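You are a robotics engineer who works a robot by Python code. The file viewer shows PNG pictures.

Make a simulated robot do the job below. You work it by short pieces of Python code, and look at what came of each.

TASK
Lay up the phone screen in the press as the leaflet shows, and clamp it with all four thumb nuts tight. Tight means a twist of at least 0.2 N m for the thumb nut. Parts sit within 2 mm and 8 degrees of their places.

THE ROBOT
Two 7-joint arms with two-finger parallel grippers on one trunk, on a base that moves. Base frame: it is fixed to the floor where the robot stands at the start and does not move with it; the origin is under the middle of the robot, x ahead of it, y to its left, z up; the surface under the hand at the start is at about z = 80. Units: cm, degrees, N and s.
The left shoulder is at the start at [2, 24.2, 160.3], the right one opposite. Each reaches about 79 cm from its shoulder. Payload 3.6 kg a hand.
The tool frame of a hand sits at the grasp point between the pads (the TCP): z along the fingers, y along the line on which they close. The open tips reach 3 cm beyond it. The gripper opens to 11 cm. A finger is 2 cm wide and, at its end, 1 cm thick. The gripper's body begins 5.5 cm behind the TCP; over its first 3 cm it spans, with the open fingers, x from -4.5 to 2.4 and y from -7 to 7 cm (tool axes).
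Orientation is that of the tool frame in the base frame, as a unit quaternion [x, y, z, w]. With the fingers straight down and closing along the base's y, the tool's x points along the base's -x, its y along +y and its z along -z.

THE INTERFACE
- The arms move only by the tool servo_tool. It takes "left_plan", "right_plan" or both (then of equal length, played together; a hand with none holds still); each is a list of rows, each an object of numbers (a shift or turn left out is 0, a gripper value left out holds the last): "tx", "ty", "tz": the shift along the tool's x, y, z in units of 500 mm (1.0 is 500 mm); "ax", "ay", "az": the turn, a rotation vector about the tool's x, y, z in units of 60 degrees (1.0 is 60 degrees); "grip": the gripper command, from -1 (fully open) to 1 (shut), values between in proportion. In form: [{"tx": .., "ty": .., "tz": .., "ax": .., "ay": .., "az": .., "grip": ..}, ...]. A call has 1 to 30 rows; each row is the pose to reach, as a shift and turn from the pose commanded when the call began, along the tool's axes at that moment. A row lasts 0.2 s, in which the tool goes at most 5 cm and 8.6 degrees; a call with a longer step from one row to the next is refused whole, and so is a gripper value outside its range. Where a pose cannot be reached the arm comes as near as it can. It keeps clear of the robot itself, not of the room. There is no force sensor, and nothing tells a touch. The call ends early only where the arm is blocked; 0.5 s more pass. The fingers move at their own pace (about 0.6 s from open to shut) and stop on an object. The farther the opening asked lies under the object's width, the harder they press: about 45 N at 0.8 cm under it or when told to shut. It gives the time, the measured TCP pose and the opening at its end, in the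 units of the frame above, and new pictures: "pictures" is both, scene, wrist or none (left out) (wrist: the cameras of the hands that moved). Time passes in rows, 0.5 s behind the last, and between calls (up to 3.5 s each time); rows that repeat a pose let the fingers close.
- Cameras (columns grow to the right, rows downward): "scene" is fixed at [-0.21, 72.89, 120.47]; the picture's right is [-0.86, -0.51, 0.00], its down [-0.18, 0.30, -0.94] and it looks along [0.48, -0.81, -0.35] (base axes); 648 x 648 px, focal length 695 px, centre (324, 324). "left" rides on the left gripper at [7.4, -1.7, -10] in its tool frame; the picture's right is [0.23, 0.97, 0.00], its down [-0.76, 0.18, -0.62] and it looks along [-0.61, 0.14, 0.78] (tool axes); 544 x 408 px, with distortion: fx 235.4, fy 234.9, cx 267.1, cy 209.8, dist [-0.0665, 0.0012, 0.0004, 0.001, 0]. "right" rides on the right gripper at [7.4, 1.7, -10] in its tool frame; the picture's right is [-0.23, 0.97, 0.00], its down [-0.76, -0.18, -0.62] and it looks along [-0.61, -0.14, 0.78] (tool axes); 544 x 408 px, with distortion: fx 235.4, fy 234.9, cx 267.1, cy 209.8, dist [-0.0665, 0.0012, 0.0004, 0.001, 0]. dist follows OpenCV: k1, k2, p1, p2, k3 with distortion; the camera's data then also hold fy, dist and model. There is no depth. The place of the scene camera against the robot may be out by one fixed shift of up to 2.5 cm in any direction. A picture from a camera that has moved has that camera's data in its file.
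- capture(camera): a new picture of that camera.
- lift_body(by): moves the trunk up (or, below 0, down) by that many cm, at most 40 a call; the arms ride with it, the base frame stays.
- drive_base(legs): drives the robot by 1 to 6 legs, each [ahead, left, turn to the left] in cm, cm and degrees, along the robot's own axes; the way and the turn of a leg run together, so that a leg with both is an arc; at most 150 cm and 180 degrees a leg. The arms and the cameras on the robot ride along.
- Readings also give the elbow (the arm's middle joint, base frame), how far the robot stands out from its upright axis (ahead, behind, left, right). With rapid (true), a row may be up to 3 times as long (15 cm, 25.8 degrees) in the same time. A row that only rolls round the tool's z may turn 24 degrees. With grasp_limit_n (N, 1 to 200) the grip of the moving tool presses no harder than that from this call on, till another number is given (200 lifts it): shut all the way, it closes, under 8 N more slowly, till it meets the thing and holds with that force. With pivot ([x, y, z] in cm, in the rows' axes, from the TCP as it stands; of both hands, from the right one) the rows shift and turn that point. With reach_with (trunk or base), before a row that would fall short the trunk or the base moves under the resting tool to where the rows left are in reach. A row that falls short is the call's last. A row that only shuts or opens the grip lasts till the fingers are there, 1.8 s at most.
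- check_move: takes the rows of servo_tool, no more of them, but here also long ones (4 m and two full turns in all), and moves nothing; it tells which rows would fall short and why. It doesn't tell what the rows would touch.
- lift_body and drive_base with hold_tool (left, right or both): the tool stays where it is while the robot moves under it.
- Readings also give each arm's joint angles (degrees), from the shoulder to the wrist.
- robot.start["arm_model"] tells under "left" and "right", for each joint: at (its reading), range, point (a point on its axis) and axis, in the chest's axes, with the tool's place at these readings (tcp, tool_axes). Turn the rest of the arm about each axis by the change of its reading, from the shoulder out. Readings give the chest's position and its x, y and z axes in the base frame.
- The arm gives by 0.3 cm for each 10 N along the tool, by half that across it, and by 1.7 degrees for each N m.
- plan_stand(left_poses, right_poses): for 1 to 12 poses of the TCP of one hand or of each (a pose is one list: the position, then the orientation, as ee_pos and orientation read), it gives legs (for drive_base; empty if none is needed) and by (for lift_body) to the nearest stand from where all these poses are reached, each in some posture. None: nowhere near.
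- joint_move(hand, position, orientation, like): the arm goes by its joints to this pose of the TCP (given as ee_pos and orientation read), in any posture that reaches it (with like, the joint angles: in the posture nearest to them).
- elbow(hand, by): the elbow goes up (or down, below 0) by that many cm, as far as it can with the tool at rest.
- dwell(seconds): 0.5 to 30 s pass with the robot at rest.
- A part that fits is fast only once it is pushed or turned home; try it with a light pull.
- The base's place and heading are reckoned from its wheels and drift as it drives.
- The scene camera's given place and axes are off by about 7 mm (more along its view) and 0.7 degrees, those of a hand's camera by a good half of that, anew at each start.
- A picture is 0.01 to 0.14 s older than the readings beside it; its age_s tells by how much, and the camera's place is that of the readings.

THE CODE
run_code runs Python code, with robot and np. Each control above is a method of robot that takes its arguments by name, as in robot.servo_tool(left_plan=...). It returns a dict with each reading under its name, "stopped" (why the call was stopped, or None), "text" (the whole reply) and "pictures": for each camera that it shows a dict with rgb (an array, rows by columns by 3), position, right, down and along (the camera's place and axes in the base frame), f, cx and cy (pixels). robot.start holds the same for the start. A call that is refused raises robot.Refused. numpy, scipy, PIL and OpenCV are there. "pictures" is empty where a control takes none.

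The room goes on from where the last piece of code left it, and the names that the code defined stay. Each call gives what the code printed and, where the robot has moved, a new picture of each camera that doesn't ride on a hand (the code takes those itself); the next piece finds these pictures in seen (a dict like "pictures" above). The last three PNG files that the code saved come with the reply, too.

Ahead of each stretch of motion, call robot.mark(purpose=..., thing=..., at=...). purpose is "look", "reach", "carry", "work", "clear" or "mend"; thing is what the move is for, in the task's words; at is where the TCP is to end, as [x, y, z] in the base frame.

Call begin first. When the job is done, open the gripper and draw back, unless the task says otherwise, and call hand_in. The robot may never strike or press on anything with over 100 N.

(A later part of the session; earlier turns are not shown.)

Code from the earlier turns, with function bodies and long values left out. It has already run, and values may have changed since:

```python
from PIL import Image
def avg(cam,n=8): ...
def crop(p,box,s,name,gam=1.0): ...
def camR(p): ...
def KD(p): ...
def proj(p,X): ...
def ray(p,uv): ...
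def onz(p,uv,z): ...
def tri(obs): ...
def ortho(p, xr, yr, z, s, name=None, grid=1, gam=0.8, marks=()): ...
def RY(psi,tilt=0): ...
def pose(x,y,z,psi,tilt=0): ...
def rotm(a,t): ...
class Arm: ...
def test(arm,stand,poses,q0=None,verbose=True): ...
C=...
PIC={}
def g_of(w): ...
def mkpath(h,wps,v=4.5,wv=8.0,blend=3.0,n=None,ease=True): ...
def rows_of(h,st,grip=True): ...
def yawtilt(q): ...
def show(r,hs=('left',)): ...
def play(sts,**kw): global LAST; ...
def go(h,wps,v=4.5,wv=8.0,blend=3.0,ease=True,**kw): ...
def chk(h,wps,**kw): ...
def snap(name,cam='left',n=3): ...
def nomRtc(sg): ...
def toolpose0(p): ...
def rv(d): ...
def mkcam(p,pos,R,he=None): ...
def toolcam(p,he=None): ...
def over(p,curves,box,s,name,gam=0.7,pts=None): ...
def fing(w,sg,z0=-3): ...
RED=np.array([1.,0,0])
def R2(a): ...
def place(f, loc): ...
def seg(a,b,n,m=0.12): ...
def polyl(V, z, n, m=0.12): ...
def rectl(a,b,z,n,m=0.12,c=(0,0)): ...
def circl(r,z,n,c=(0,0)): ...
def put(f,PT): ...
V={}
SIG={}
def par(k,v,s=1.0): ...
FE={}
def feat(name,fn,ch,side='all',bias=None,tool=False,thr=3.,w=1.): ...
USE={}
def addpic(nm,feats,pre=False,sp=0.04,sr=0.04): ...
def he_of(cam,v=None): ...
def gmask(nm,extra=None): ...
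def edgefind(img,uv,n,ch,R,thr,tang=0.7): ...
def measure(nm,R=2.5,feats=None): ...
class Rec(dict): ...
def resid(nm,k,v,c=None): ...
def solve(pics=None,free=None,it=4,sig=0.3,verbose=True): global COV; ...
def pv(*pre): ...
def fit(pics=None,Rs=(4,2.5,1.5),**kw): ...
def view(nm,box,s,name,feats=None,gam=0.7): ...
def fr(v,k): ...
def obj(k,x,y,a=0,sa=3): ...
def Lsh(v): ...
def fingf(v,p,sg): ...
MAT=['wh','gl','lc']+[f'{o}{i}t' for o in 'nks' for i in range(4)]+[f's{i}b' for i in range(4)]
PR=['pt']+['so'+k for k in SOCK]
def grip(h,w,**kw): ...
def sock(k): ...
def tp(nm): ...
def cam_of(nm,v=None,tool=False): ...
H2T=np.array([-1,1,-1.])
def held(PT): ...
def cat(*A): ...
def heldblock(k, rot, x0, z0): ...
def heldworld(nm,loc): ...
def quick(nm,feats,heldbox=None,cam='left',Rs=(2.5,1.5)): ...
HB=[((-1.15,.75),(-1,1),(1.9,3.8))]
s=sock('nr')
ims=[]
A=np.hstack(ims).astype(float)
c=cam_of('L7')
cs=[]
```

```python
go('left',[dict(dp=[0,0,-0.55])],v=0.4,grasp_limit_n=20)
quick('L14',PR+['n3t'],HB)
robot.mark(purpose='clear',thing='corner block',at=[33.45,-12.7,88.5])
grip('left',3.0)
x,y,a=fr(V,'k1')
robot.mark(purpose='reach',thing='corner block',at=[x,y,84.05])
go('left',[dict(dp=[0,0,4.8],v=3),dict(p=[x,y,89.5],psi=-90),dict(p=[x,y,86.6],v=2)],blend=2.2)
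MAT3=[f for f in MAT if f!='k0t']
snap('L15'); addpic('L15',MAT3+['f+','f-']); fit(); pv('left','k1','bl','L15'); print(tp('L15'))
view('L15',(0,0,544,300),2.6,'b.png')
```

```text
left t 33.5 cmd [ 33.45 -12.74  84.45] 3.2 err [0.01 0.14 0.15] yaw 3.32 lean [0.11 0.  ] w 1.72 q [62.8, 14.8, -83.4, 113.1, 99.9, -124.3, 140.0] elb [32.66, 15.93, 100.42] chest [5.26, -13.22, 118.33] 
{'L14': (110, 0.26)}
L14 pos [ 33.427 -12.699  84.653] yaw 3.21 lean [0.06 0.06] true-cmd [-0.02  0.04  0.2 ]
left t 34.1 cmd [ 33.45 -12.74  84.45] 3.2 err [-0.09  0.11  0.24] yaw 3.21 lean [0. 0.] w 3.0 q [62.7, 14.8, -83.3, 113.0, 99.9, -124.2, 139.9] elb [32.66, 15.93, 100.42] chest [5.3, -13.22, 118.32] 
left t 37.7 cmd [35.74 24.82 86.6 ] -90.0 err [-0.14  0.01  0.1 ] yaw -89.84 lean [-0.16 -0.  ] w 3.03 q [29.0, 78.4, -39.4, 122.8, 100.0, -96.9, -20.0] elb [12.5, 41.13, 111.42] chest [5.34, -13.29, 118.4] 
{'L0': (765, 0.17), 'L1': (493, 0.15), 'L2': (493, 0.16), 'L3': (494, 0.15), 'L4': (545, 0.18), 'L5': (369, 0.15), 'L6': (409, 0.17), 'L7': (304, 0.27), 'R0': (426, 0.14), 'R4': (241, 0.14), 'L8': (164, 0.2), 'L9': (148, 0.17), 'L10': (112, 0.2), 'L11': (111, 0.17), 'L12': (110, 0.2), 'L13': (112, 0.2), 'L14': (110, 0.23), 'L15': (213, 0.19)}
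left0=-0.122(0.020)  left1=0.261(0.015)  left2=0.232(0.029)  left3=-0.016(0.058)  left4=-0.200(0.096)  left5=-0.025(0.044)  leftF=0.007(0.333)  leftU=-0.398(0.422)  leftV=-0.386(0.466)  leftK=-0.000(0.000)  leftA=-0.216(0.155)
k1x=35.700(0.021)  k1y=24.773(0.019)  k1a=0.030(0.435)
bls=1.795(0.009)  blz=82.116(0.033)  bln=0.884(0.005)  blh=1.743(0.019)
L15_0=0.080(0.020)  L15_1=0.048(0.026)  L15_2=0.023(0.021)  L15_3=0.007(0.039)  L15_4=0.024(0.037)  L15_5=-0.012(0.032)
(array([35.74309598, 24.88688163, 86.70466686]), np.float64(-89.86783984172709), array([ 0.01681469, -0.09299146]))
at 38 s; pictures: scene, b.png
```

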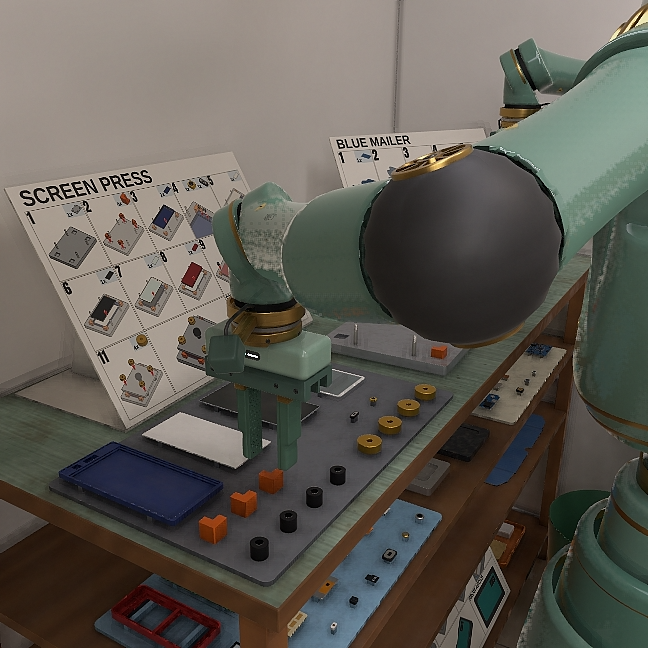

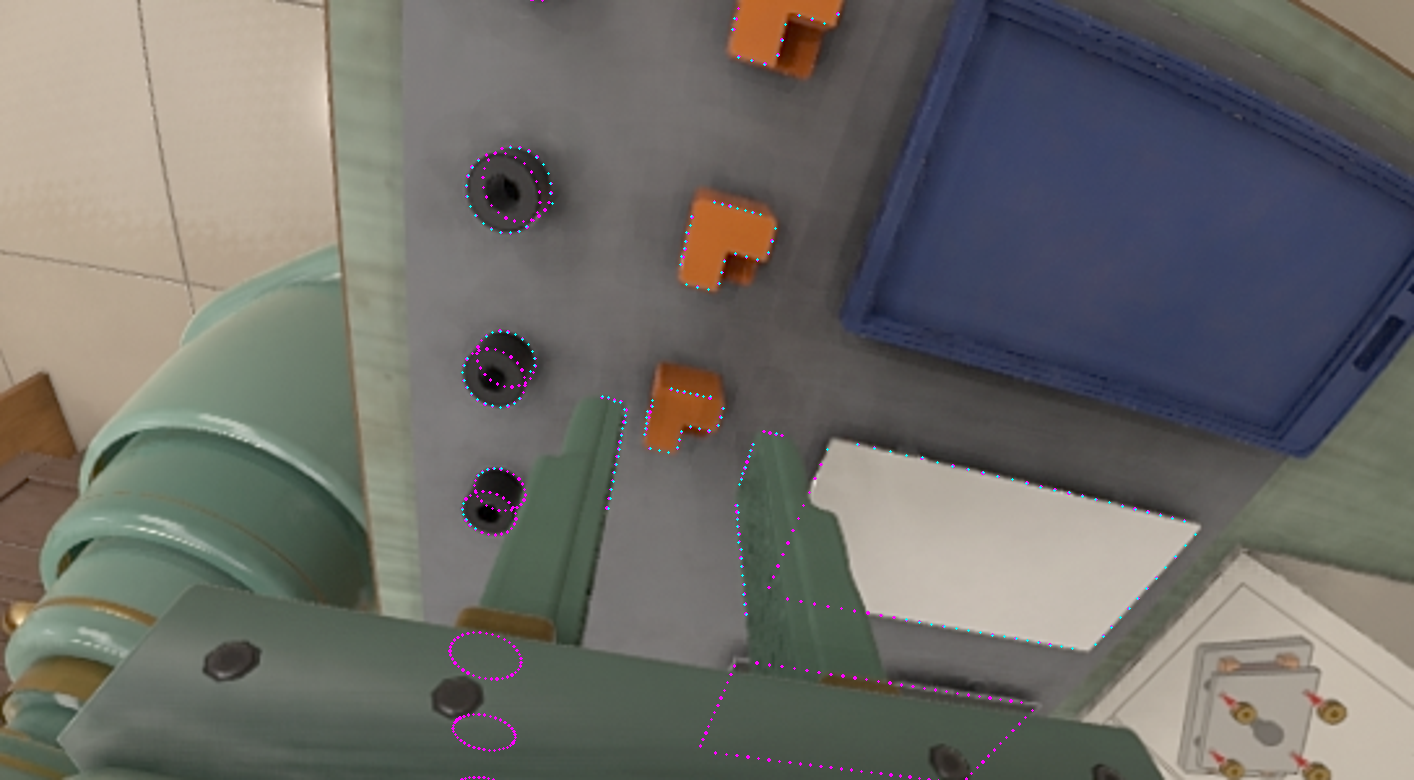

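```python
def corr(nm,target):  # commanded shift so that the true TCP lands on target
    return np.array(target)-tp(nm)[0]
def pick_block(k,nm,hk):
    x,y,a=fr(V,k); d=corr(nm,[x,y,V['blz']+2.1])
    robot.mark(purpose='reach',thing='corner block',at=[x,y,V['blz']+2.1])
    go('left',[dict(dp=d)],v=1.5); grip('left',0,grasp_limit_n=25)
    n2=nm+'g'; quick(n2,[f for f in MATC if f!=k+'t'],HB); c=cam_of(n2)
    loc=(c['tR'].T@(np.array([x,y,V['blz']])-c['tp']))*H2T; print('in hand',loc.round(3))
    rot=-round(C['left']['psi']/90)*90; fs=heldblock(hk,rot,loc[0],loc[2]); FE[hk+'far']['ch']=None; SIG[hk+'x']=0.03; SIG[hk+'z']=0.02
    return fs
def above(k,hk,psi,gap):
    s=sock(k); o=R2(psi)@[V[hk+'x'],V[hk+'y']]; return np.array([s[0]-o[0],s[1]-o[1],s[2]+gap+V['blh']-V[hk+'z']])
MATC=list(MAT3)
H2=pick_block('k1','L15','h2'); MATC.remove('k1t')
t=above('nr','h2',V['pa'],0.8)
robot.mark(purpose='carry',thing='corner block',at=list(above('nr','h2',V['pa'],-0.5)))
go('left',[dict(dp=[0,0,5.3],v=3),dict(p=[t[0],t[1],89.5],psi=V['pa']),dict(p=t,v=1.6)],blend=2.2)
obj('knl',*sock('nl')[:2],V['pa'],2); par('kz',82.6,0.3)
feat('knl',lambda v,p: put(fr(v,'knl'),polyl(Lsh(v),v['kz'],[3,3,3,7,7,3],.22)),RED,'all','b_k')
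PRC=['pt','sonr','sofl','sofr']
snap('L16'); PIC['L16']['held']=HB; addpic('L16',PRC+['n3t','knl']+H2); fit(Rs=(2.5,1.5),verbose=False) if False else fit(Rs=(2.5,1.5))
pv('h2','bl','p','knl','kz','L16')
print(heldworld('L16',[V['h2x'],V['h2y'],V['h2z']-V['blh']]),sock('nr'),tp('L16'))
view('L16',(200,110,400,230),7,'b.png')
```

```text
left t 38.7 cmd [35.7  24.7  84.11] -90.0 err [ 0.07 -0.05  0.08] yaw -89.84 lean [-0.16 -0.  ] w 3.03 q [25.2, 75.2, -38.4, 120.5, 95.5, -95.5, -21.3] elb [12.4, 40.65, 109.25] chest [5.33, -13.28, 118.41] 
left t 39.8 cmd [35.7  24.7  84.11] -90.0 err [ 0.07 -0.02  0.1 ] yaw -89.84 lean [-0.24  0.08] w 1.74 q [25.3, 75.2, -38.5, 120.5, 95.6, -95.6, -21.2] elb [12.4, 40.65, 109.25] chest [5.32, -13.29, 118.41] 
{'L15g': (155, 0.21)}
L15g pos [35.79  24.748 84.204] yaw -89.84 lean [-0.2   0.03] true-cmd [0.09 0.05 0.09]
in hand [-0.025 -0.082 -2.088]
left t 43.4 cmd [ 33.99 -19.9   86.04] 3.2 err [-0.11  0.12 -0.01] yaw 3.32 lean [ 0.12 -0.11] w 1.74 q [67.4, 1.9, -85.3, 101.3, 102.0, -122.5, 141.3] elb [34.32, 8.85, 102.11] chest [5.34, -13.32, 118.4] 
{'L0': (765, 0.17), 'L1': (492, 0.15), 'L2': (493, 0.16), 'L3': (494, 0.16), 'L4': (545, 0.18), 'L5': (369, 0.15), 'L6': (410, 0.18), 'L7': (307, 0.29), 'R0': (426, 0.14), 'R4': (241, 0.15), 'L8': (164, 0.2), 'L9': (148, 0.18), 'L10': (112, 0.19), 'L11': (111, 0.18), 'L12': (110, 0.19), 'L13': (112, 0.2), 'L14': (110, 0.23), 'L15': (213, 0.23), 'L15g': (156, 0.17), 'L16': (155, 0.18)}
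h2x=0.005(0.013)  h2y=-0.000(0.010)  h2a=90.000(0.000)  h2z=-2.087(0.018)
bls=1.800(0.007)  blz=82.124(0.029)  bln=0.877(0.005)  blh=1.734(0.015)
pre0=-0.069(0.032)  pre1=0.115(0.036)  pre2=0.008(0.033)  px=41.374(0.023)  py=-15.847(0.015)  pa=3.213(0.043)  pz=81.421(0.030)  pl=19.598(0.030)  pw=13.597(0.030)
knlx=33.576(0.067)  knly=-12.678(0.094)  knla=3.212(0.969)
kz=82.646(0.133)
L16_0=0.019(0.017)  L16_1=-0.024(0.020)  L16_2=0.009(0.023)  L16_3=-0.009(0.038)  L16_4=-0.003(0.040)  L16_5=0.023(0.036)
[ 33.99782675 -19.81520194  82.25913645] [ 33.95556896 -19.9004658   81.42066949] (array([ 33.9804599 , -19.81323726,  86.08015386]), np.float64(3.0459755499100667), array([ 0.19242637, -0.03306782]))
at 43 s; pictures: scene, b.png
```

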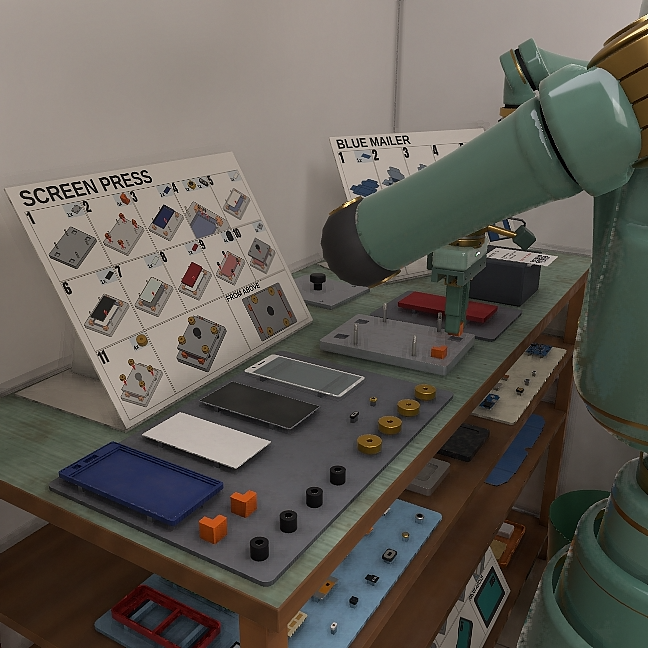

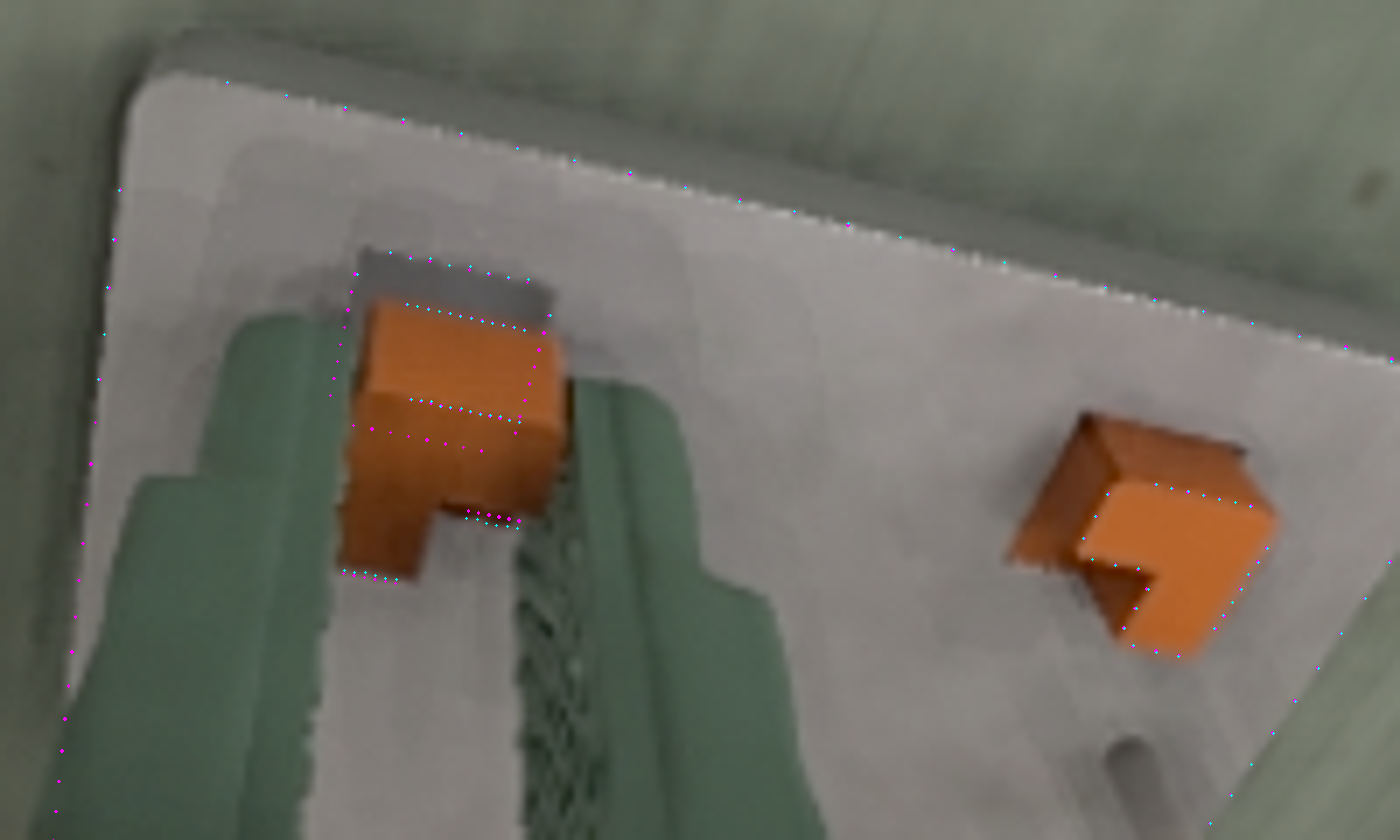

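```python
NP=[16]
def nxt(): NP[0]+=1; return f'L{NP[0]}'
def blockerr(nm,k,hk): return sock(k)-heldworld(nm,[V[hk+'x'],V[hk+'y'],V[hk+'z']-V['blh']])
def seat_block(nm,k,hk,feats):
    e=blockerr(nm,k,hk); print('err',e.round(3))
    go('left',[dict(dp=e+[0,0,0.25])],v=0.5)
    nm=nxt(); quick(nm,feats,HB); e=blockerr(nm,k,hk); print('err',e.round(3))
    if np.abs(e[:2]).max()>0.07: print('not centred'); return nm
    robot.mark(purpose='work',thing='corner block',at=list(tp(nm)[0]+e-[0,0,.5]))
    go('left',[dict(dp=[e[0],e[1],e[2]*0.5],blend=0.03),dict(dp=[0,0,e[2]*0.5-0.5-0.25])],v=0.35)
    nm=nxt(); quick(nm,feats,HB); e=blockerr(nm,k,hk); print('err',e.round(3)); return nm
nm=seat_block('L16','nr','h2',PRC+['n3t','knl'])
view(nm,(200,110,400,230),7,'b.png',feats=USE['L16'])
```

```text
err [-0.042 -0.085 -0.838]
left t 44.1 cmd [ 33.95 -19.99  85.46] 3.2 err [ 0.07 -0.   -0.04] yaw 3.21 lean [ 0.12 -0.11] w 1.74 q [66.5, 1.7, -85.4, 100.4, 100.7, -121.9, 140.2] elb [34.17, 9.1, 101.6] chest [5.34, -13.31, 118.4] 
{'L17': (113, 0.15)}
L17 pos [ 34.    -19.934  85.442] yaw 3.06 lean [-0.01 -0.16] true-cmd [ 0.05  0.06 -0.01]
err [-0.048  0.044 -0.201]
left t 45.1 cmd [ 33.9  -19.95  84.5 ] 3.2 err [0.02 0.1  0.26] yaw 2.98 lean [ 0.35 -0.22] w 1.74 q [65.5, 1.9, -85.7, 100.2, 98.9, -121.2, 139.4] elb [33.54, 8.9, 101.22] chest [5.33, -13.31, 118.41] 
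{'L18': (104, 0.19)}
L18 pos [ 33.933 -19.899  84.731] yaw 3.09 lean [ 0.27 -0.17] true-cmd [0.03 0.05 0.23]
err [0.    0.01  0.511]
at 45 s; pictures: scene, b.png
```

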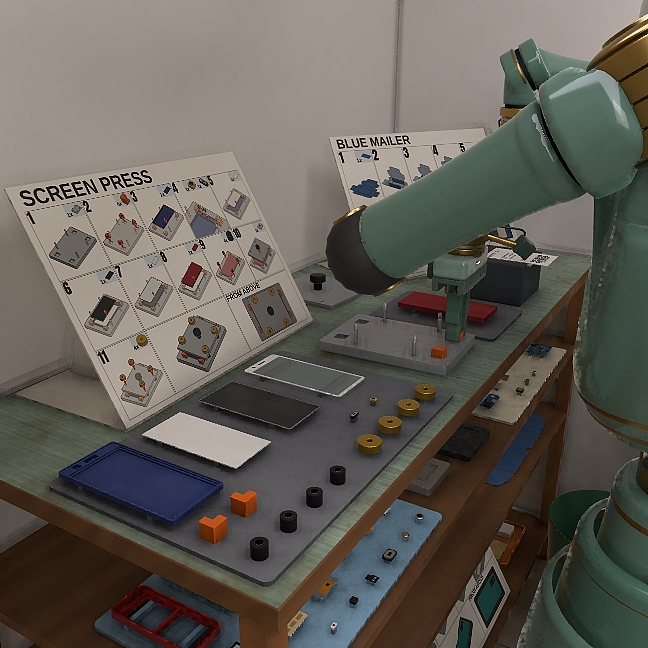

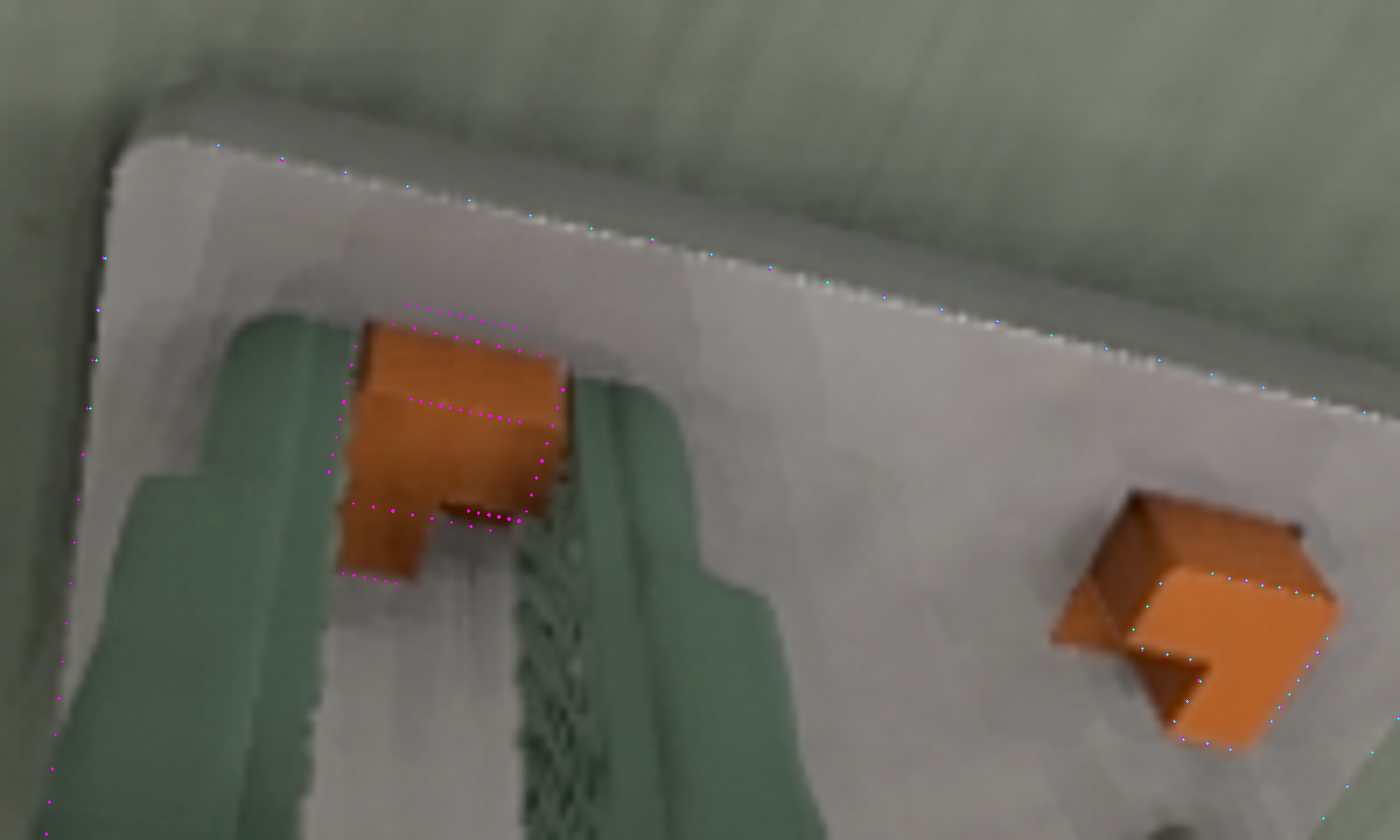

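```python
def leave_to(k,psi,zt=89.5,w=3.0):
    c=C['left']['p']; robot.mark(purpose='clear',thing='corner block',at=[c[0],c[1],zt]); grip('left',w)
    x,y,a=fr(V,k); robot.mark(purpose='reach',thing='corner block',at=[x,y,V['blz']+2.1])
    go('left',[dict(p=[c[0],c[1],zt],v=3),dict(p=[x,y,zt],psi=psi),dict(p=[x,y,86.2],v=2)],blend=2.2)
    nm=nxt(); snap(nm); addpic(nm,MATC+['f+','f-']); fit([nm],free=lambda u:u.startswith(nm+'_')); solve(); pv(k); print(nm,tp(nm)); view(nm,(0,0,544,300),2.6,'b.png'); return nm
nm=leave_to('k2',0)
```

```text
left t 45.7 cmd [ 33.9  -19.95  84.5 ] 3.2 err [-0.2  -0.02  0.11] yaw 3.09 lean [0.11 0.12] w 3.0 q [65.6, 1.7, -85.9, 99.8, 99.2, -121.2, 139.5] elb [33.51, 8.82, 101.14] chest [5.33, -13.31, 118.4] 
left t 49.1 cmd [35.69 29.15 86.2 ] 0.0 err [-0.15 -0.04 -0.17] yaw -0.11 lean [ 0.11 -0.  ] w 3.0 q [44.1, 85.7, -59.0, 117.9, 99.8, -84.4, 57.9] elb [11.65, 41.99, 115.07] chest [5.32, -13.28, 118.41] 
{'L19': (268, 0.3)}
{'L0': (765, 0.17), 'L1': (492, 0.15), 'L2': (493, 0.16), 'L3': (494, 0.15), 'L4': (545, 0.18), 'L5': (369, 0.15), 'L6': (410, 0.17), 'L7': (307, 0.3), 'R0': (426, 0.14), 'R4': (241, 0.15), 'L8': (164, 0.21), 'L9': (148, 0.18), 'L10': (112, 0.19), 'L11': (111, 0.17), 'L12': (110, 0.22), 'L13': (112, 0.2), 'L14': (110, 0.22), 'L15': (213, 0.23), 'L15g': (156, 0.19), 'L16': (155, 0.17), 'L17': (113, 0.14), 'L18': (104, 0.17), 'L19': (268, 0.22)}
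k2x=35.687(0.019)  k2y=29.160(0.018)  k2a=-0.066(0.383)
L19 (array([35.55698236, 29.15005861, 86.11861957]), np.float64(-0.10732648124583202), array([ 0.07473383, -0.18456433]))
at 49 s; pictures: scene, b.png
```

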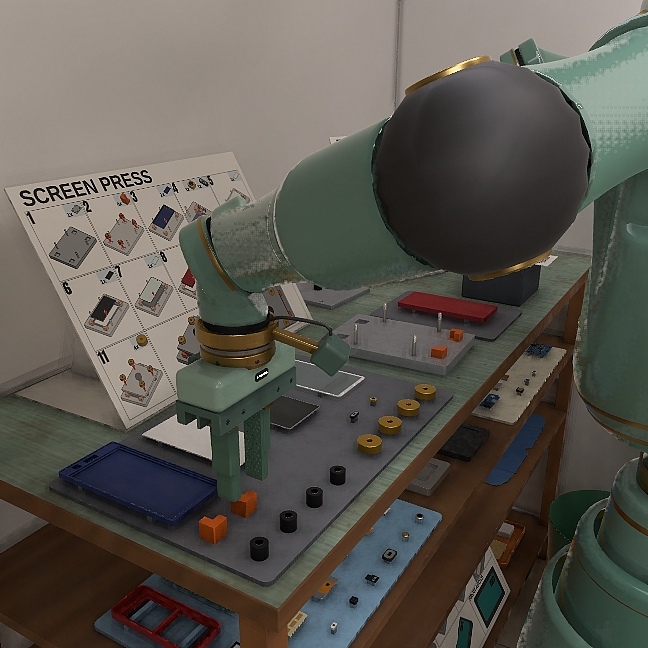

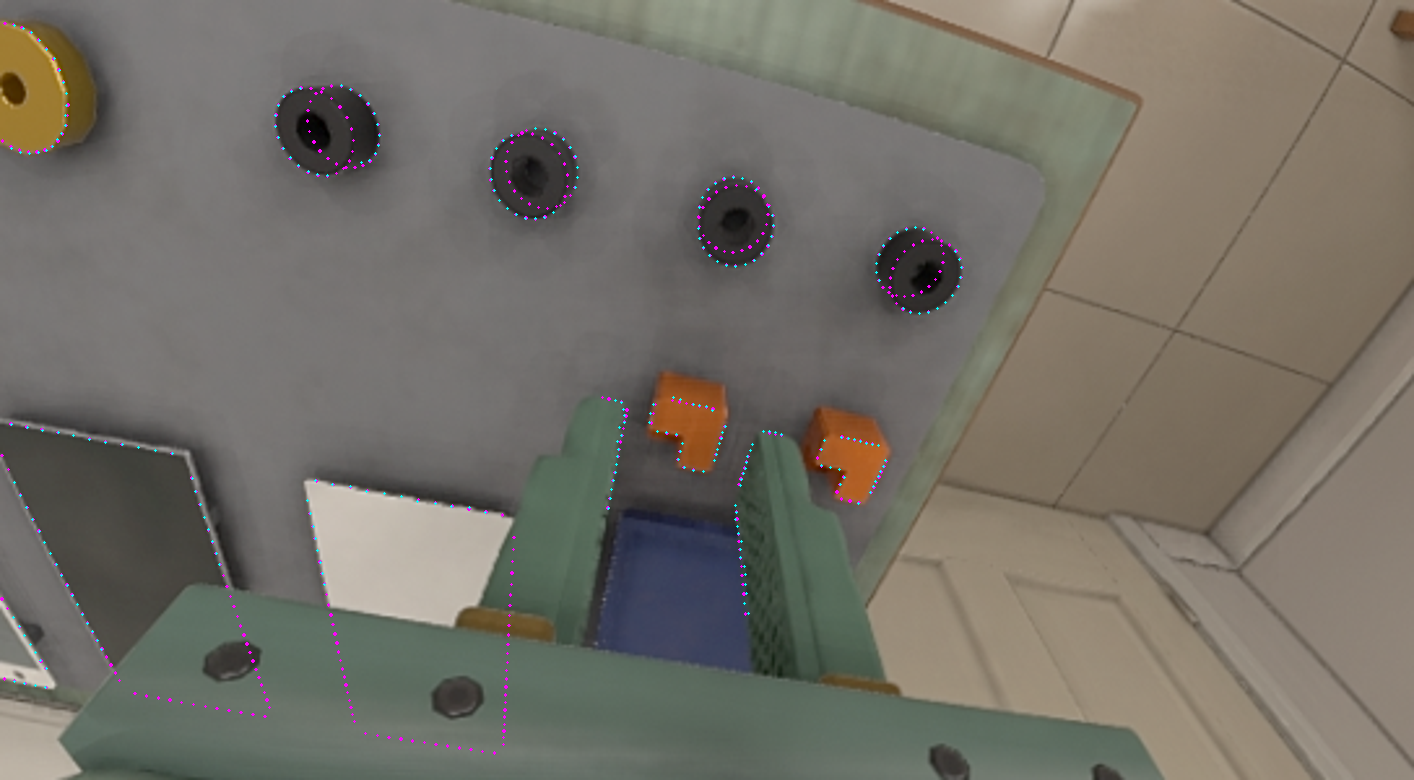

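```python
H3=pick_block('k2',nm,'h3'); MATC.remove('k2t')
psi=V['pa']-90
t=above('fl','h3',psi,1.0)
robot.mark(purpose='carry',thing='corner block',at=list(above('fl','h3',psi,-0.5)))
go('left',[dict(dp=[0,0,5.6],v=3),dict(p=[t[0],t[1],90.3],psi=psi),dict(p=t,v=1.6)],blend=2.0)
obj('knr',*sock('nr')[:2],V['pa']+90,2)
feat('knr',lambda v,p: put(fr(v,'knr'),polyl(Lsh(v),v['kz'],[3,3,3,7,7,3],.22)),RED,'all','b_k')
PRC=['pt','sofl','sofr','gl']
nm=nxt(); snap(nm); PIC[nm]['held']=HB; addpic(nm,PRC+H3); fit([nm],free=lambda u:u.startswith((nm+'_','h3'))); solve()
pv('h3','left','p',nm)
print(blockerr(nm,'fl','h3'),tp(nm))
view(nm,(0,0,544,300),2.6,'b.png')
```

```text
left t 50.0 cmd [35.82 29.16 84.27] 0.0 err [-0.09  0.   -0.09] yaw -0.0 lean [0.11 0.  ] w 3.0 q [42.6, 84.0, -59.9, 115.9, 96.8, -82.0, 57.0] elb [11.83, 42.04, 113.99] chest [5.33, -13.29, 118.41] 
left t 51.2 cmd [35.82 29.16 84.27] 0.0 err [-0.17  0.06 -0.06] yaw -0.0 lean [0. 0.] w 1.68 q [42.5, 84.0, -59.9, 116.1, 96.9, -82.0, 57.1] elb [11.91, 41.8, 114.14] chest [5.33, -13.29, 118.41] 
{'L19g': (159, 0.17)}
L19g pos [35.587 29.147 84.23 ] yaw -0.05 lean [ 0.16 -0.06] true-cmd [-0.23 -0.01 -0.04]
in hand [ 0.094  0.016 -2.137]
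left t 54.8 cmd [ 48.77 -11.7   86.31] -86.8 err [-0.26 -0.22 -0.07] yaw -86.76 lean [-0.16 -0.17] w 1.68 q [64.5, 8.6, -66.3, 83.4, 98.1, -125.7, 21.6] elb [33.95, 12.93, 101.78] chest [5.51, -13.26, 118.46] 
{'L20': (120, 0.34)}
{'L0': (765, 0.17), 'L1': (492, 0.15), 'L2': (493, 0.16), 'L3': (494, 0.15), 'L4': (545, 0.18), 'L5': (369, 0.16), 'L6': (410, 0.18), 'L7': (307, 0.3), 'R0': (426, 0.14), 'R4': (241, 0.14), 'L8': (164, 0.2), 'L9': (148, 0.2), 'L10': (112, 0.19), 'L11': (111, 0.17), 'L12': (110, 0.23), 'L13': (112, 0.17), 'L14': (110, 0.2), 'L15': (213, 0.24), 'L15g': (156, 0.19), 'L16': (155, 0.17), 'L17': (113, 0.15), 'L18': (104, 0.18), 'L19': (268, 0.21), 'L19g': (159, 0.17), 'L20': (120, 0.29)}
h3x=0.112(0.013)  h3y=-0.000(0.010)  h3a=0.000(0.000)  h3z=-2.138(0.018)
left0=-0.104(0.018)  left1=0.251(0.012)  left2=0.197(0.025)  left3=0.046(0.042)  left4=-0.251(0.078)  left5=0.018(0.034)  leftF=0.083(0.281)  leftU=-0.875(0.321)  leftV=-0.190(0.390)  leftK=-0.000(0.000)  leftA=-0.172(0.141)
pre0=-0.071(0.032)  pre1=0.127(0.035)  pre2=-0.019(0.032)  px=41.341(0.017)  py=-15.860(0.013)  pa=3.162(0.038)  pz=81.447(0.025)  pl=19.572(0.025)  pw=13.585(0.025)
L20_0=0.034(0.022)  L20_1=0.046(0.020)  L20_2=0.035(0.020)  L20_3=-0.003(0.039)  L20_4=0.018(0.037)  L20_5=0.046(0.034)
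[ 0.14503902  0.13905674 -1.01970319] (array([ 48.60434338, -11.83374304,  86.332807  ]), np.float64(-86.7963202871754), array([-0.08775577, -0.14666783]))
at 55 s; pictures: scene, b.png
```

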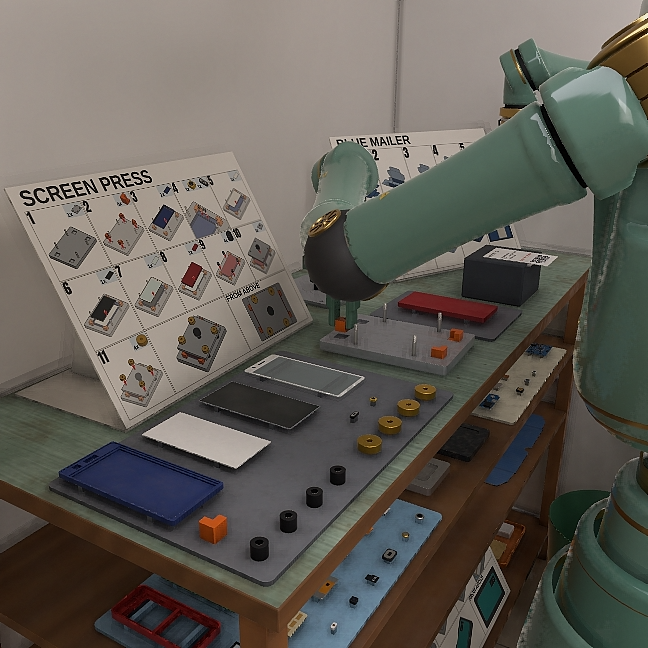

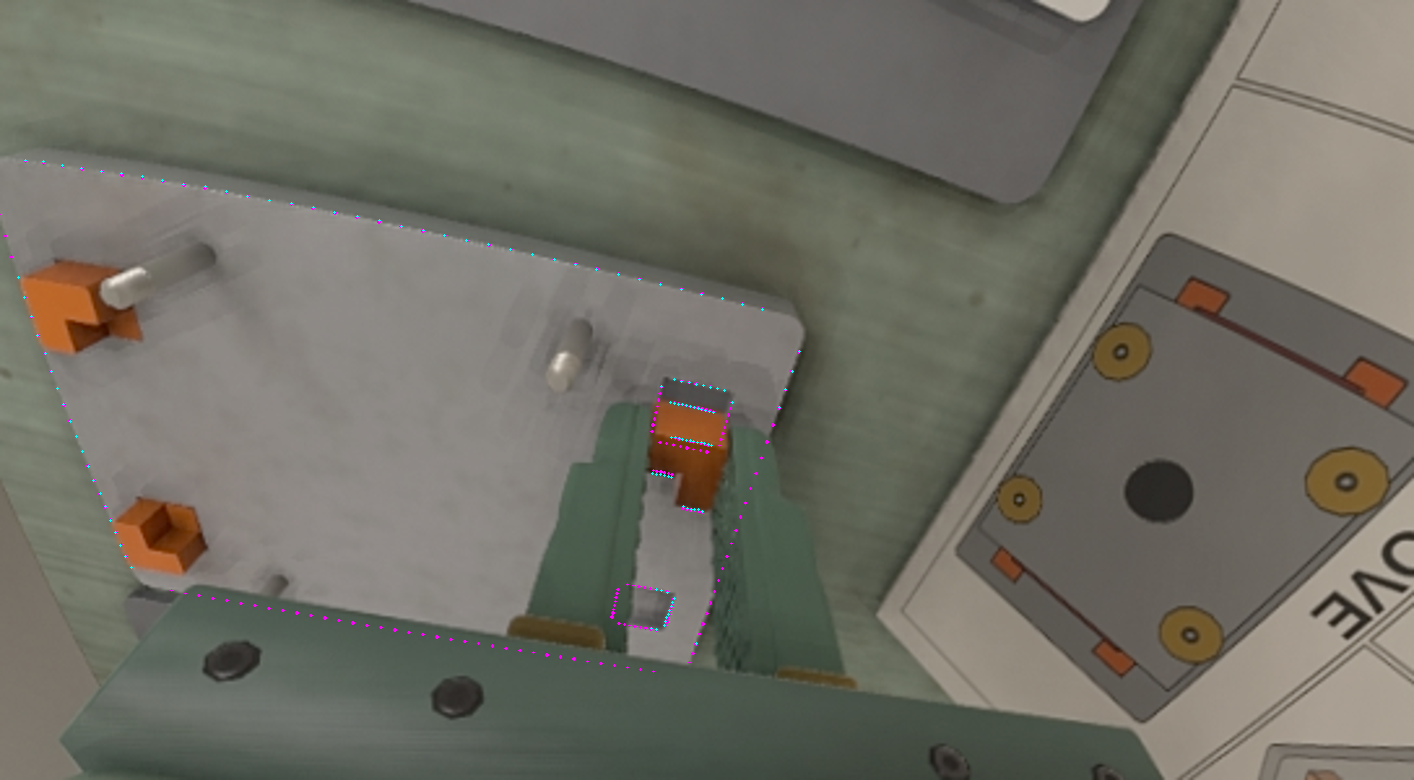

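```python
PRC=['pt','sofl','sofr','knr']
def seat_block(nm,k,hk,feats,tol=0.045):
    e=blockerr(nm,k,hk); print('err',e.round(3))
    for gap in (0.4,0.2,0.12):
        if e[2]>-gap-0.03 and np.abs(e[:2]).max()<tol: break
        go('left',[dict(dp=e+[0,0,gap])],v=0.5)
        nm=nxt(); quick(nm,feats,HB); e=blockerr(nm,k,hk); print('err',e.round(3))
        if np.abs(e[:2]).max()<tol: break
    if np.abs(e[:2]).max()>0.07: print('not centred'); return nm
    robot.mark(purpose='work',thing='corner block',at=list(tp(nm)[0]+e-[0,0,.5]))
    go('left',[dict(dp=[e[0],e[1],e[2]*0.5],blend=0.03),dict(dp=[0,0,e[2]*0.5-0.5-0.25])],v=0.35)
    nm=nxt(); quick(nm,feats,HB); e=blockerr(nm,k,hk); print('err',e.round(3)); return nm
nm0=nm
nm=seat_block(nm,'fl','h3',PRC)
view(nm,(200,110,340,230),9,'b.png',feats=USE[nm0])
```

```text
err [ 0.145  0.139 -1.02 ]
left t 55.4 cmd [ 48.92 -11.56  85.69] -86.8 err [-0.17 -0.18 -0.12] yaw -86.76 lean [-0.16 -0.  ] w 1.68 q [63.8, 8.5, -66.1, 82.4, 96.8, -124.7, 20.1] elb [33.49, 12.87, 101.41] chest [5.51, -13.26, 118.46] 
{'L21': (91, 0.26)}
L21 pos [ 48.84  -11.652  85.637] yaw -86.7 lean [-0.1  -0.16] true-cmd [-0.08 -0.09 -0.05]
err [-0.09  -0.042 -0.323]
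left t 55.9 cmd [ 48.83 -11.6   85.56] -86.8 err [-0.2  -0.02 -0.02] yaw -86.76 lean [-0.16 -0.  ] w 1.68 q [63.6, 8.6, -66.2, 82.6, 96.5, -124.5, 20.1] elb [33.76, 13.07, 101.01] chest [5.51, -13.27, 118.46] 
{'L22': (87, 0.3)}
L22 pos [ 48.734 -11.628  85.495] yaw -86.69 lean [ 0.02 -0.18] true-cmd [-0.1  -0.02 -0.07]
err [ 0.008 -0.065 -0.182]
left t 56.3 cmd [ 48.84 -11.67  85.5 ] -86.8 err [-0.03 -0.01  0.02] yaw -86.76 lean [-0.16 -0.  ] w 1.68 q [63.6, 8.6, -66.2, 82.4, 96.4, -124.4, 19.9] elb [33.45, 12.72, 101.23] chest [5.51, -13.27, 118.46] 
{'L23': (87, 0.31)}
L23 pos [ 48.772 -11.609  85.435] yaw -86.72 lean [-0.01 -0.16] true-cmd [-0.06  0.06 -0.07]
err [-0.028 -0.084 -0.122]
not centred
at 56 s; pictures: scene, b.png
```

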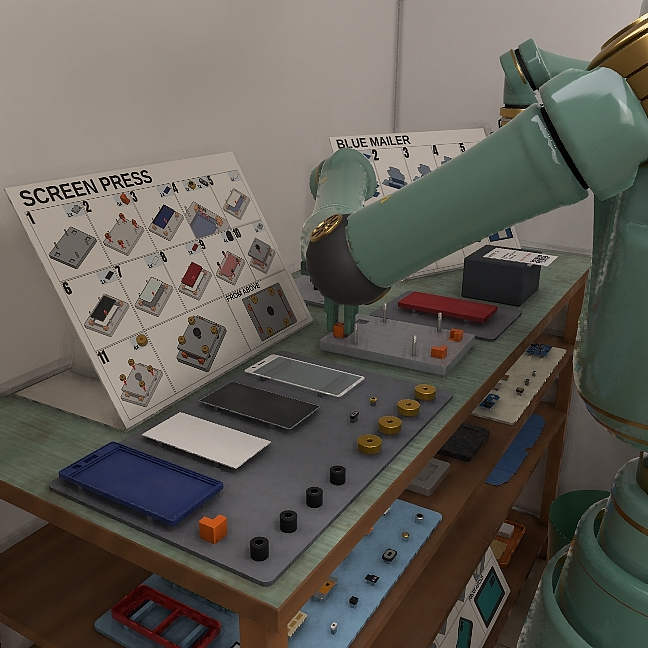

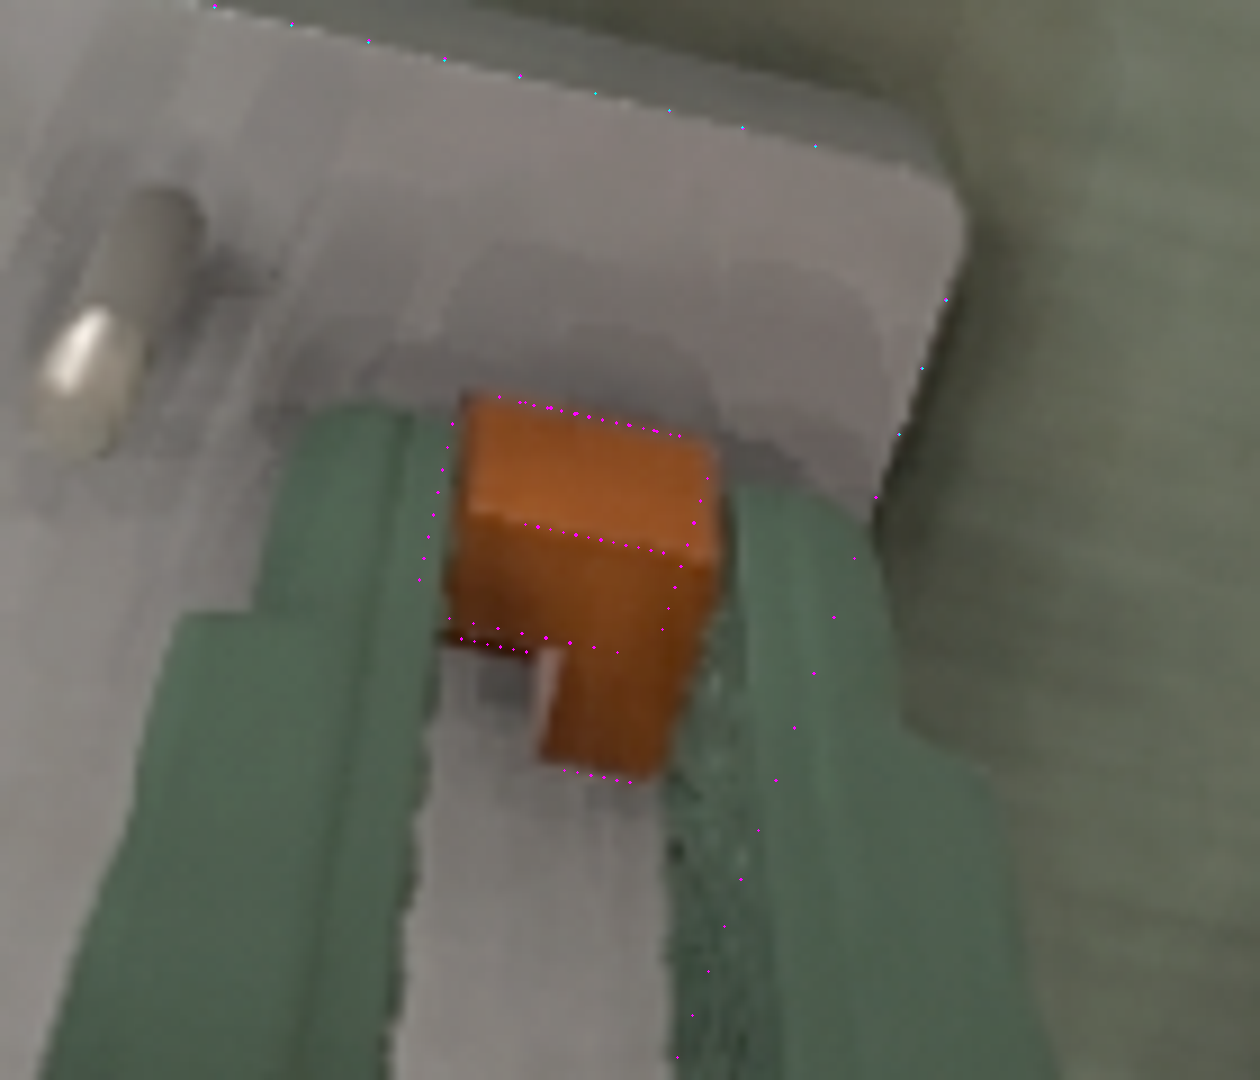

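```python
robot.mark(purpose='work',thing='corner block',at=[48.75,-11.7,84.8])
go('left',[dict(dp=[-0.01,-0.11,-0.03],blend=0.02),dict(dp=[0,0,-0.4])],v=0.15)
nm=nxt(); quick(nm,PRC,HB); print(blockerr(nm,'fl','h3'))
view(nm,(200,110,340,230),9,'b.png',feats=USE[nm0])
```

```text
left t 57.3 cmd [ 48.83 -11.78  85.07] -86.8 err [-0.11 -0.04  0.13] yaw -86.76 lean [ 0.   -0.16] w 1.68 q [63.3, 8.2, -66.1, 81.7, 95.5, -123.8, 19.2] elb [33.67, 12.74, 100.95] chest [5.46, -13.27, 118.47] 
{'L24': (87, 0.23)}
L24 pos [ 48.836 -11.797  85.191] yaw -86.67 lean [ 0.14 -0.26] true-cmd [ 0.01 -0.02  0.12]
[-0.10156146  0.10988361  0.12222914]
at 57 s; pictures: scene, b.png
```

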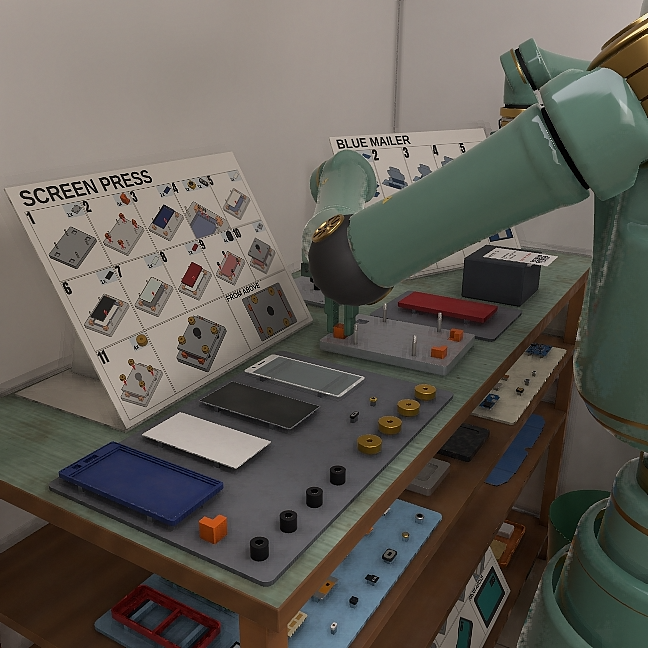

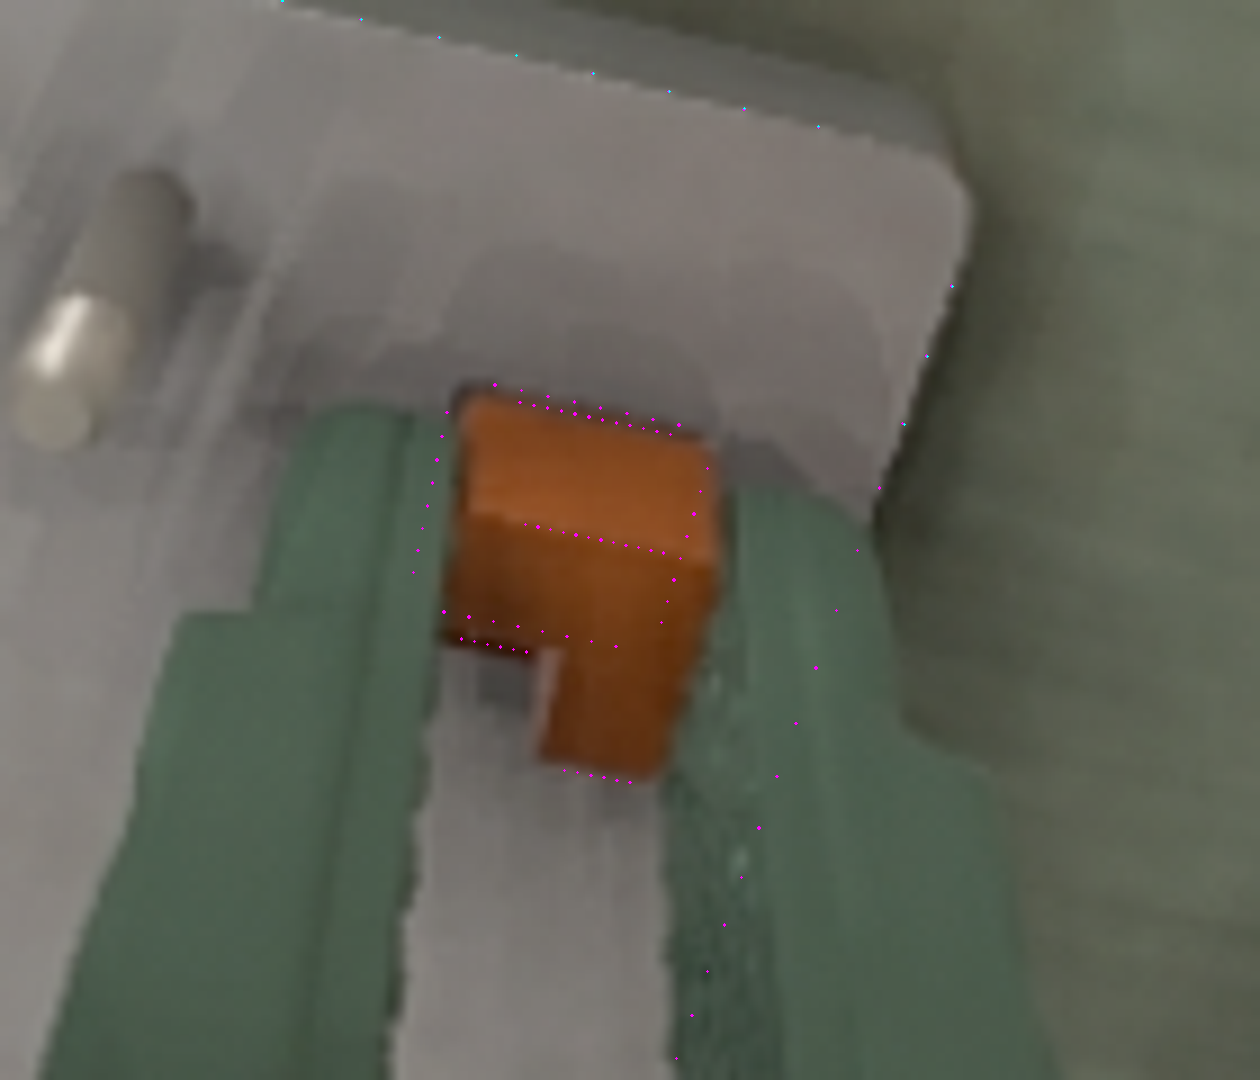

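```python
go('left',[dict(dp=[-0.11,0.10,0.0],blend=0.02),dict(dp=[0,0,-0.3])],v=0.12)
nm=nxt(); quick(nm,PRC,HB); print(blockerr(nm,'fl','h3'))
view(nm,(200,110,340,230),9,'b.png',feats=USE[nm0])
```

```text
left t 58.4 cmd [ 48.72 -11.68  84.77] -86.8 err [-0.11 -0.16  0.01] yaw -86.68 lean [-0.07 -0.25] w 1.68 q [62.8, 8.4, -66.2, 81.9, 94.9, -123.3, 18.9] elb [33.31, 12.84, 100.82] chest [5.51, -13.3, 118.46] 
{'L25': (80, 0.3)}
L25 pos [ 48.746 -11.723  84.737] yaw -86.7 lean [-0.08 -0.31] true-cmd [ 0.03 -0.04 -0.03]
[0.00250727 0.03966155 0.57544138]
at 58 s; pictures: scene, b.png
```

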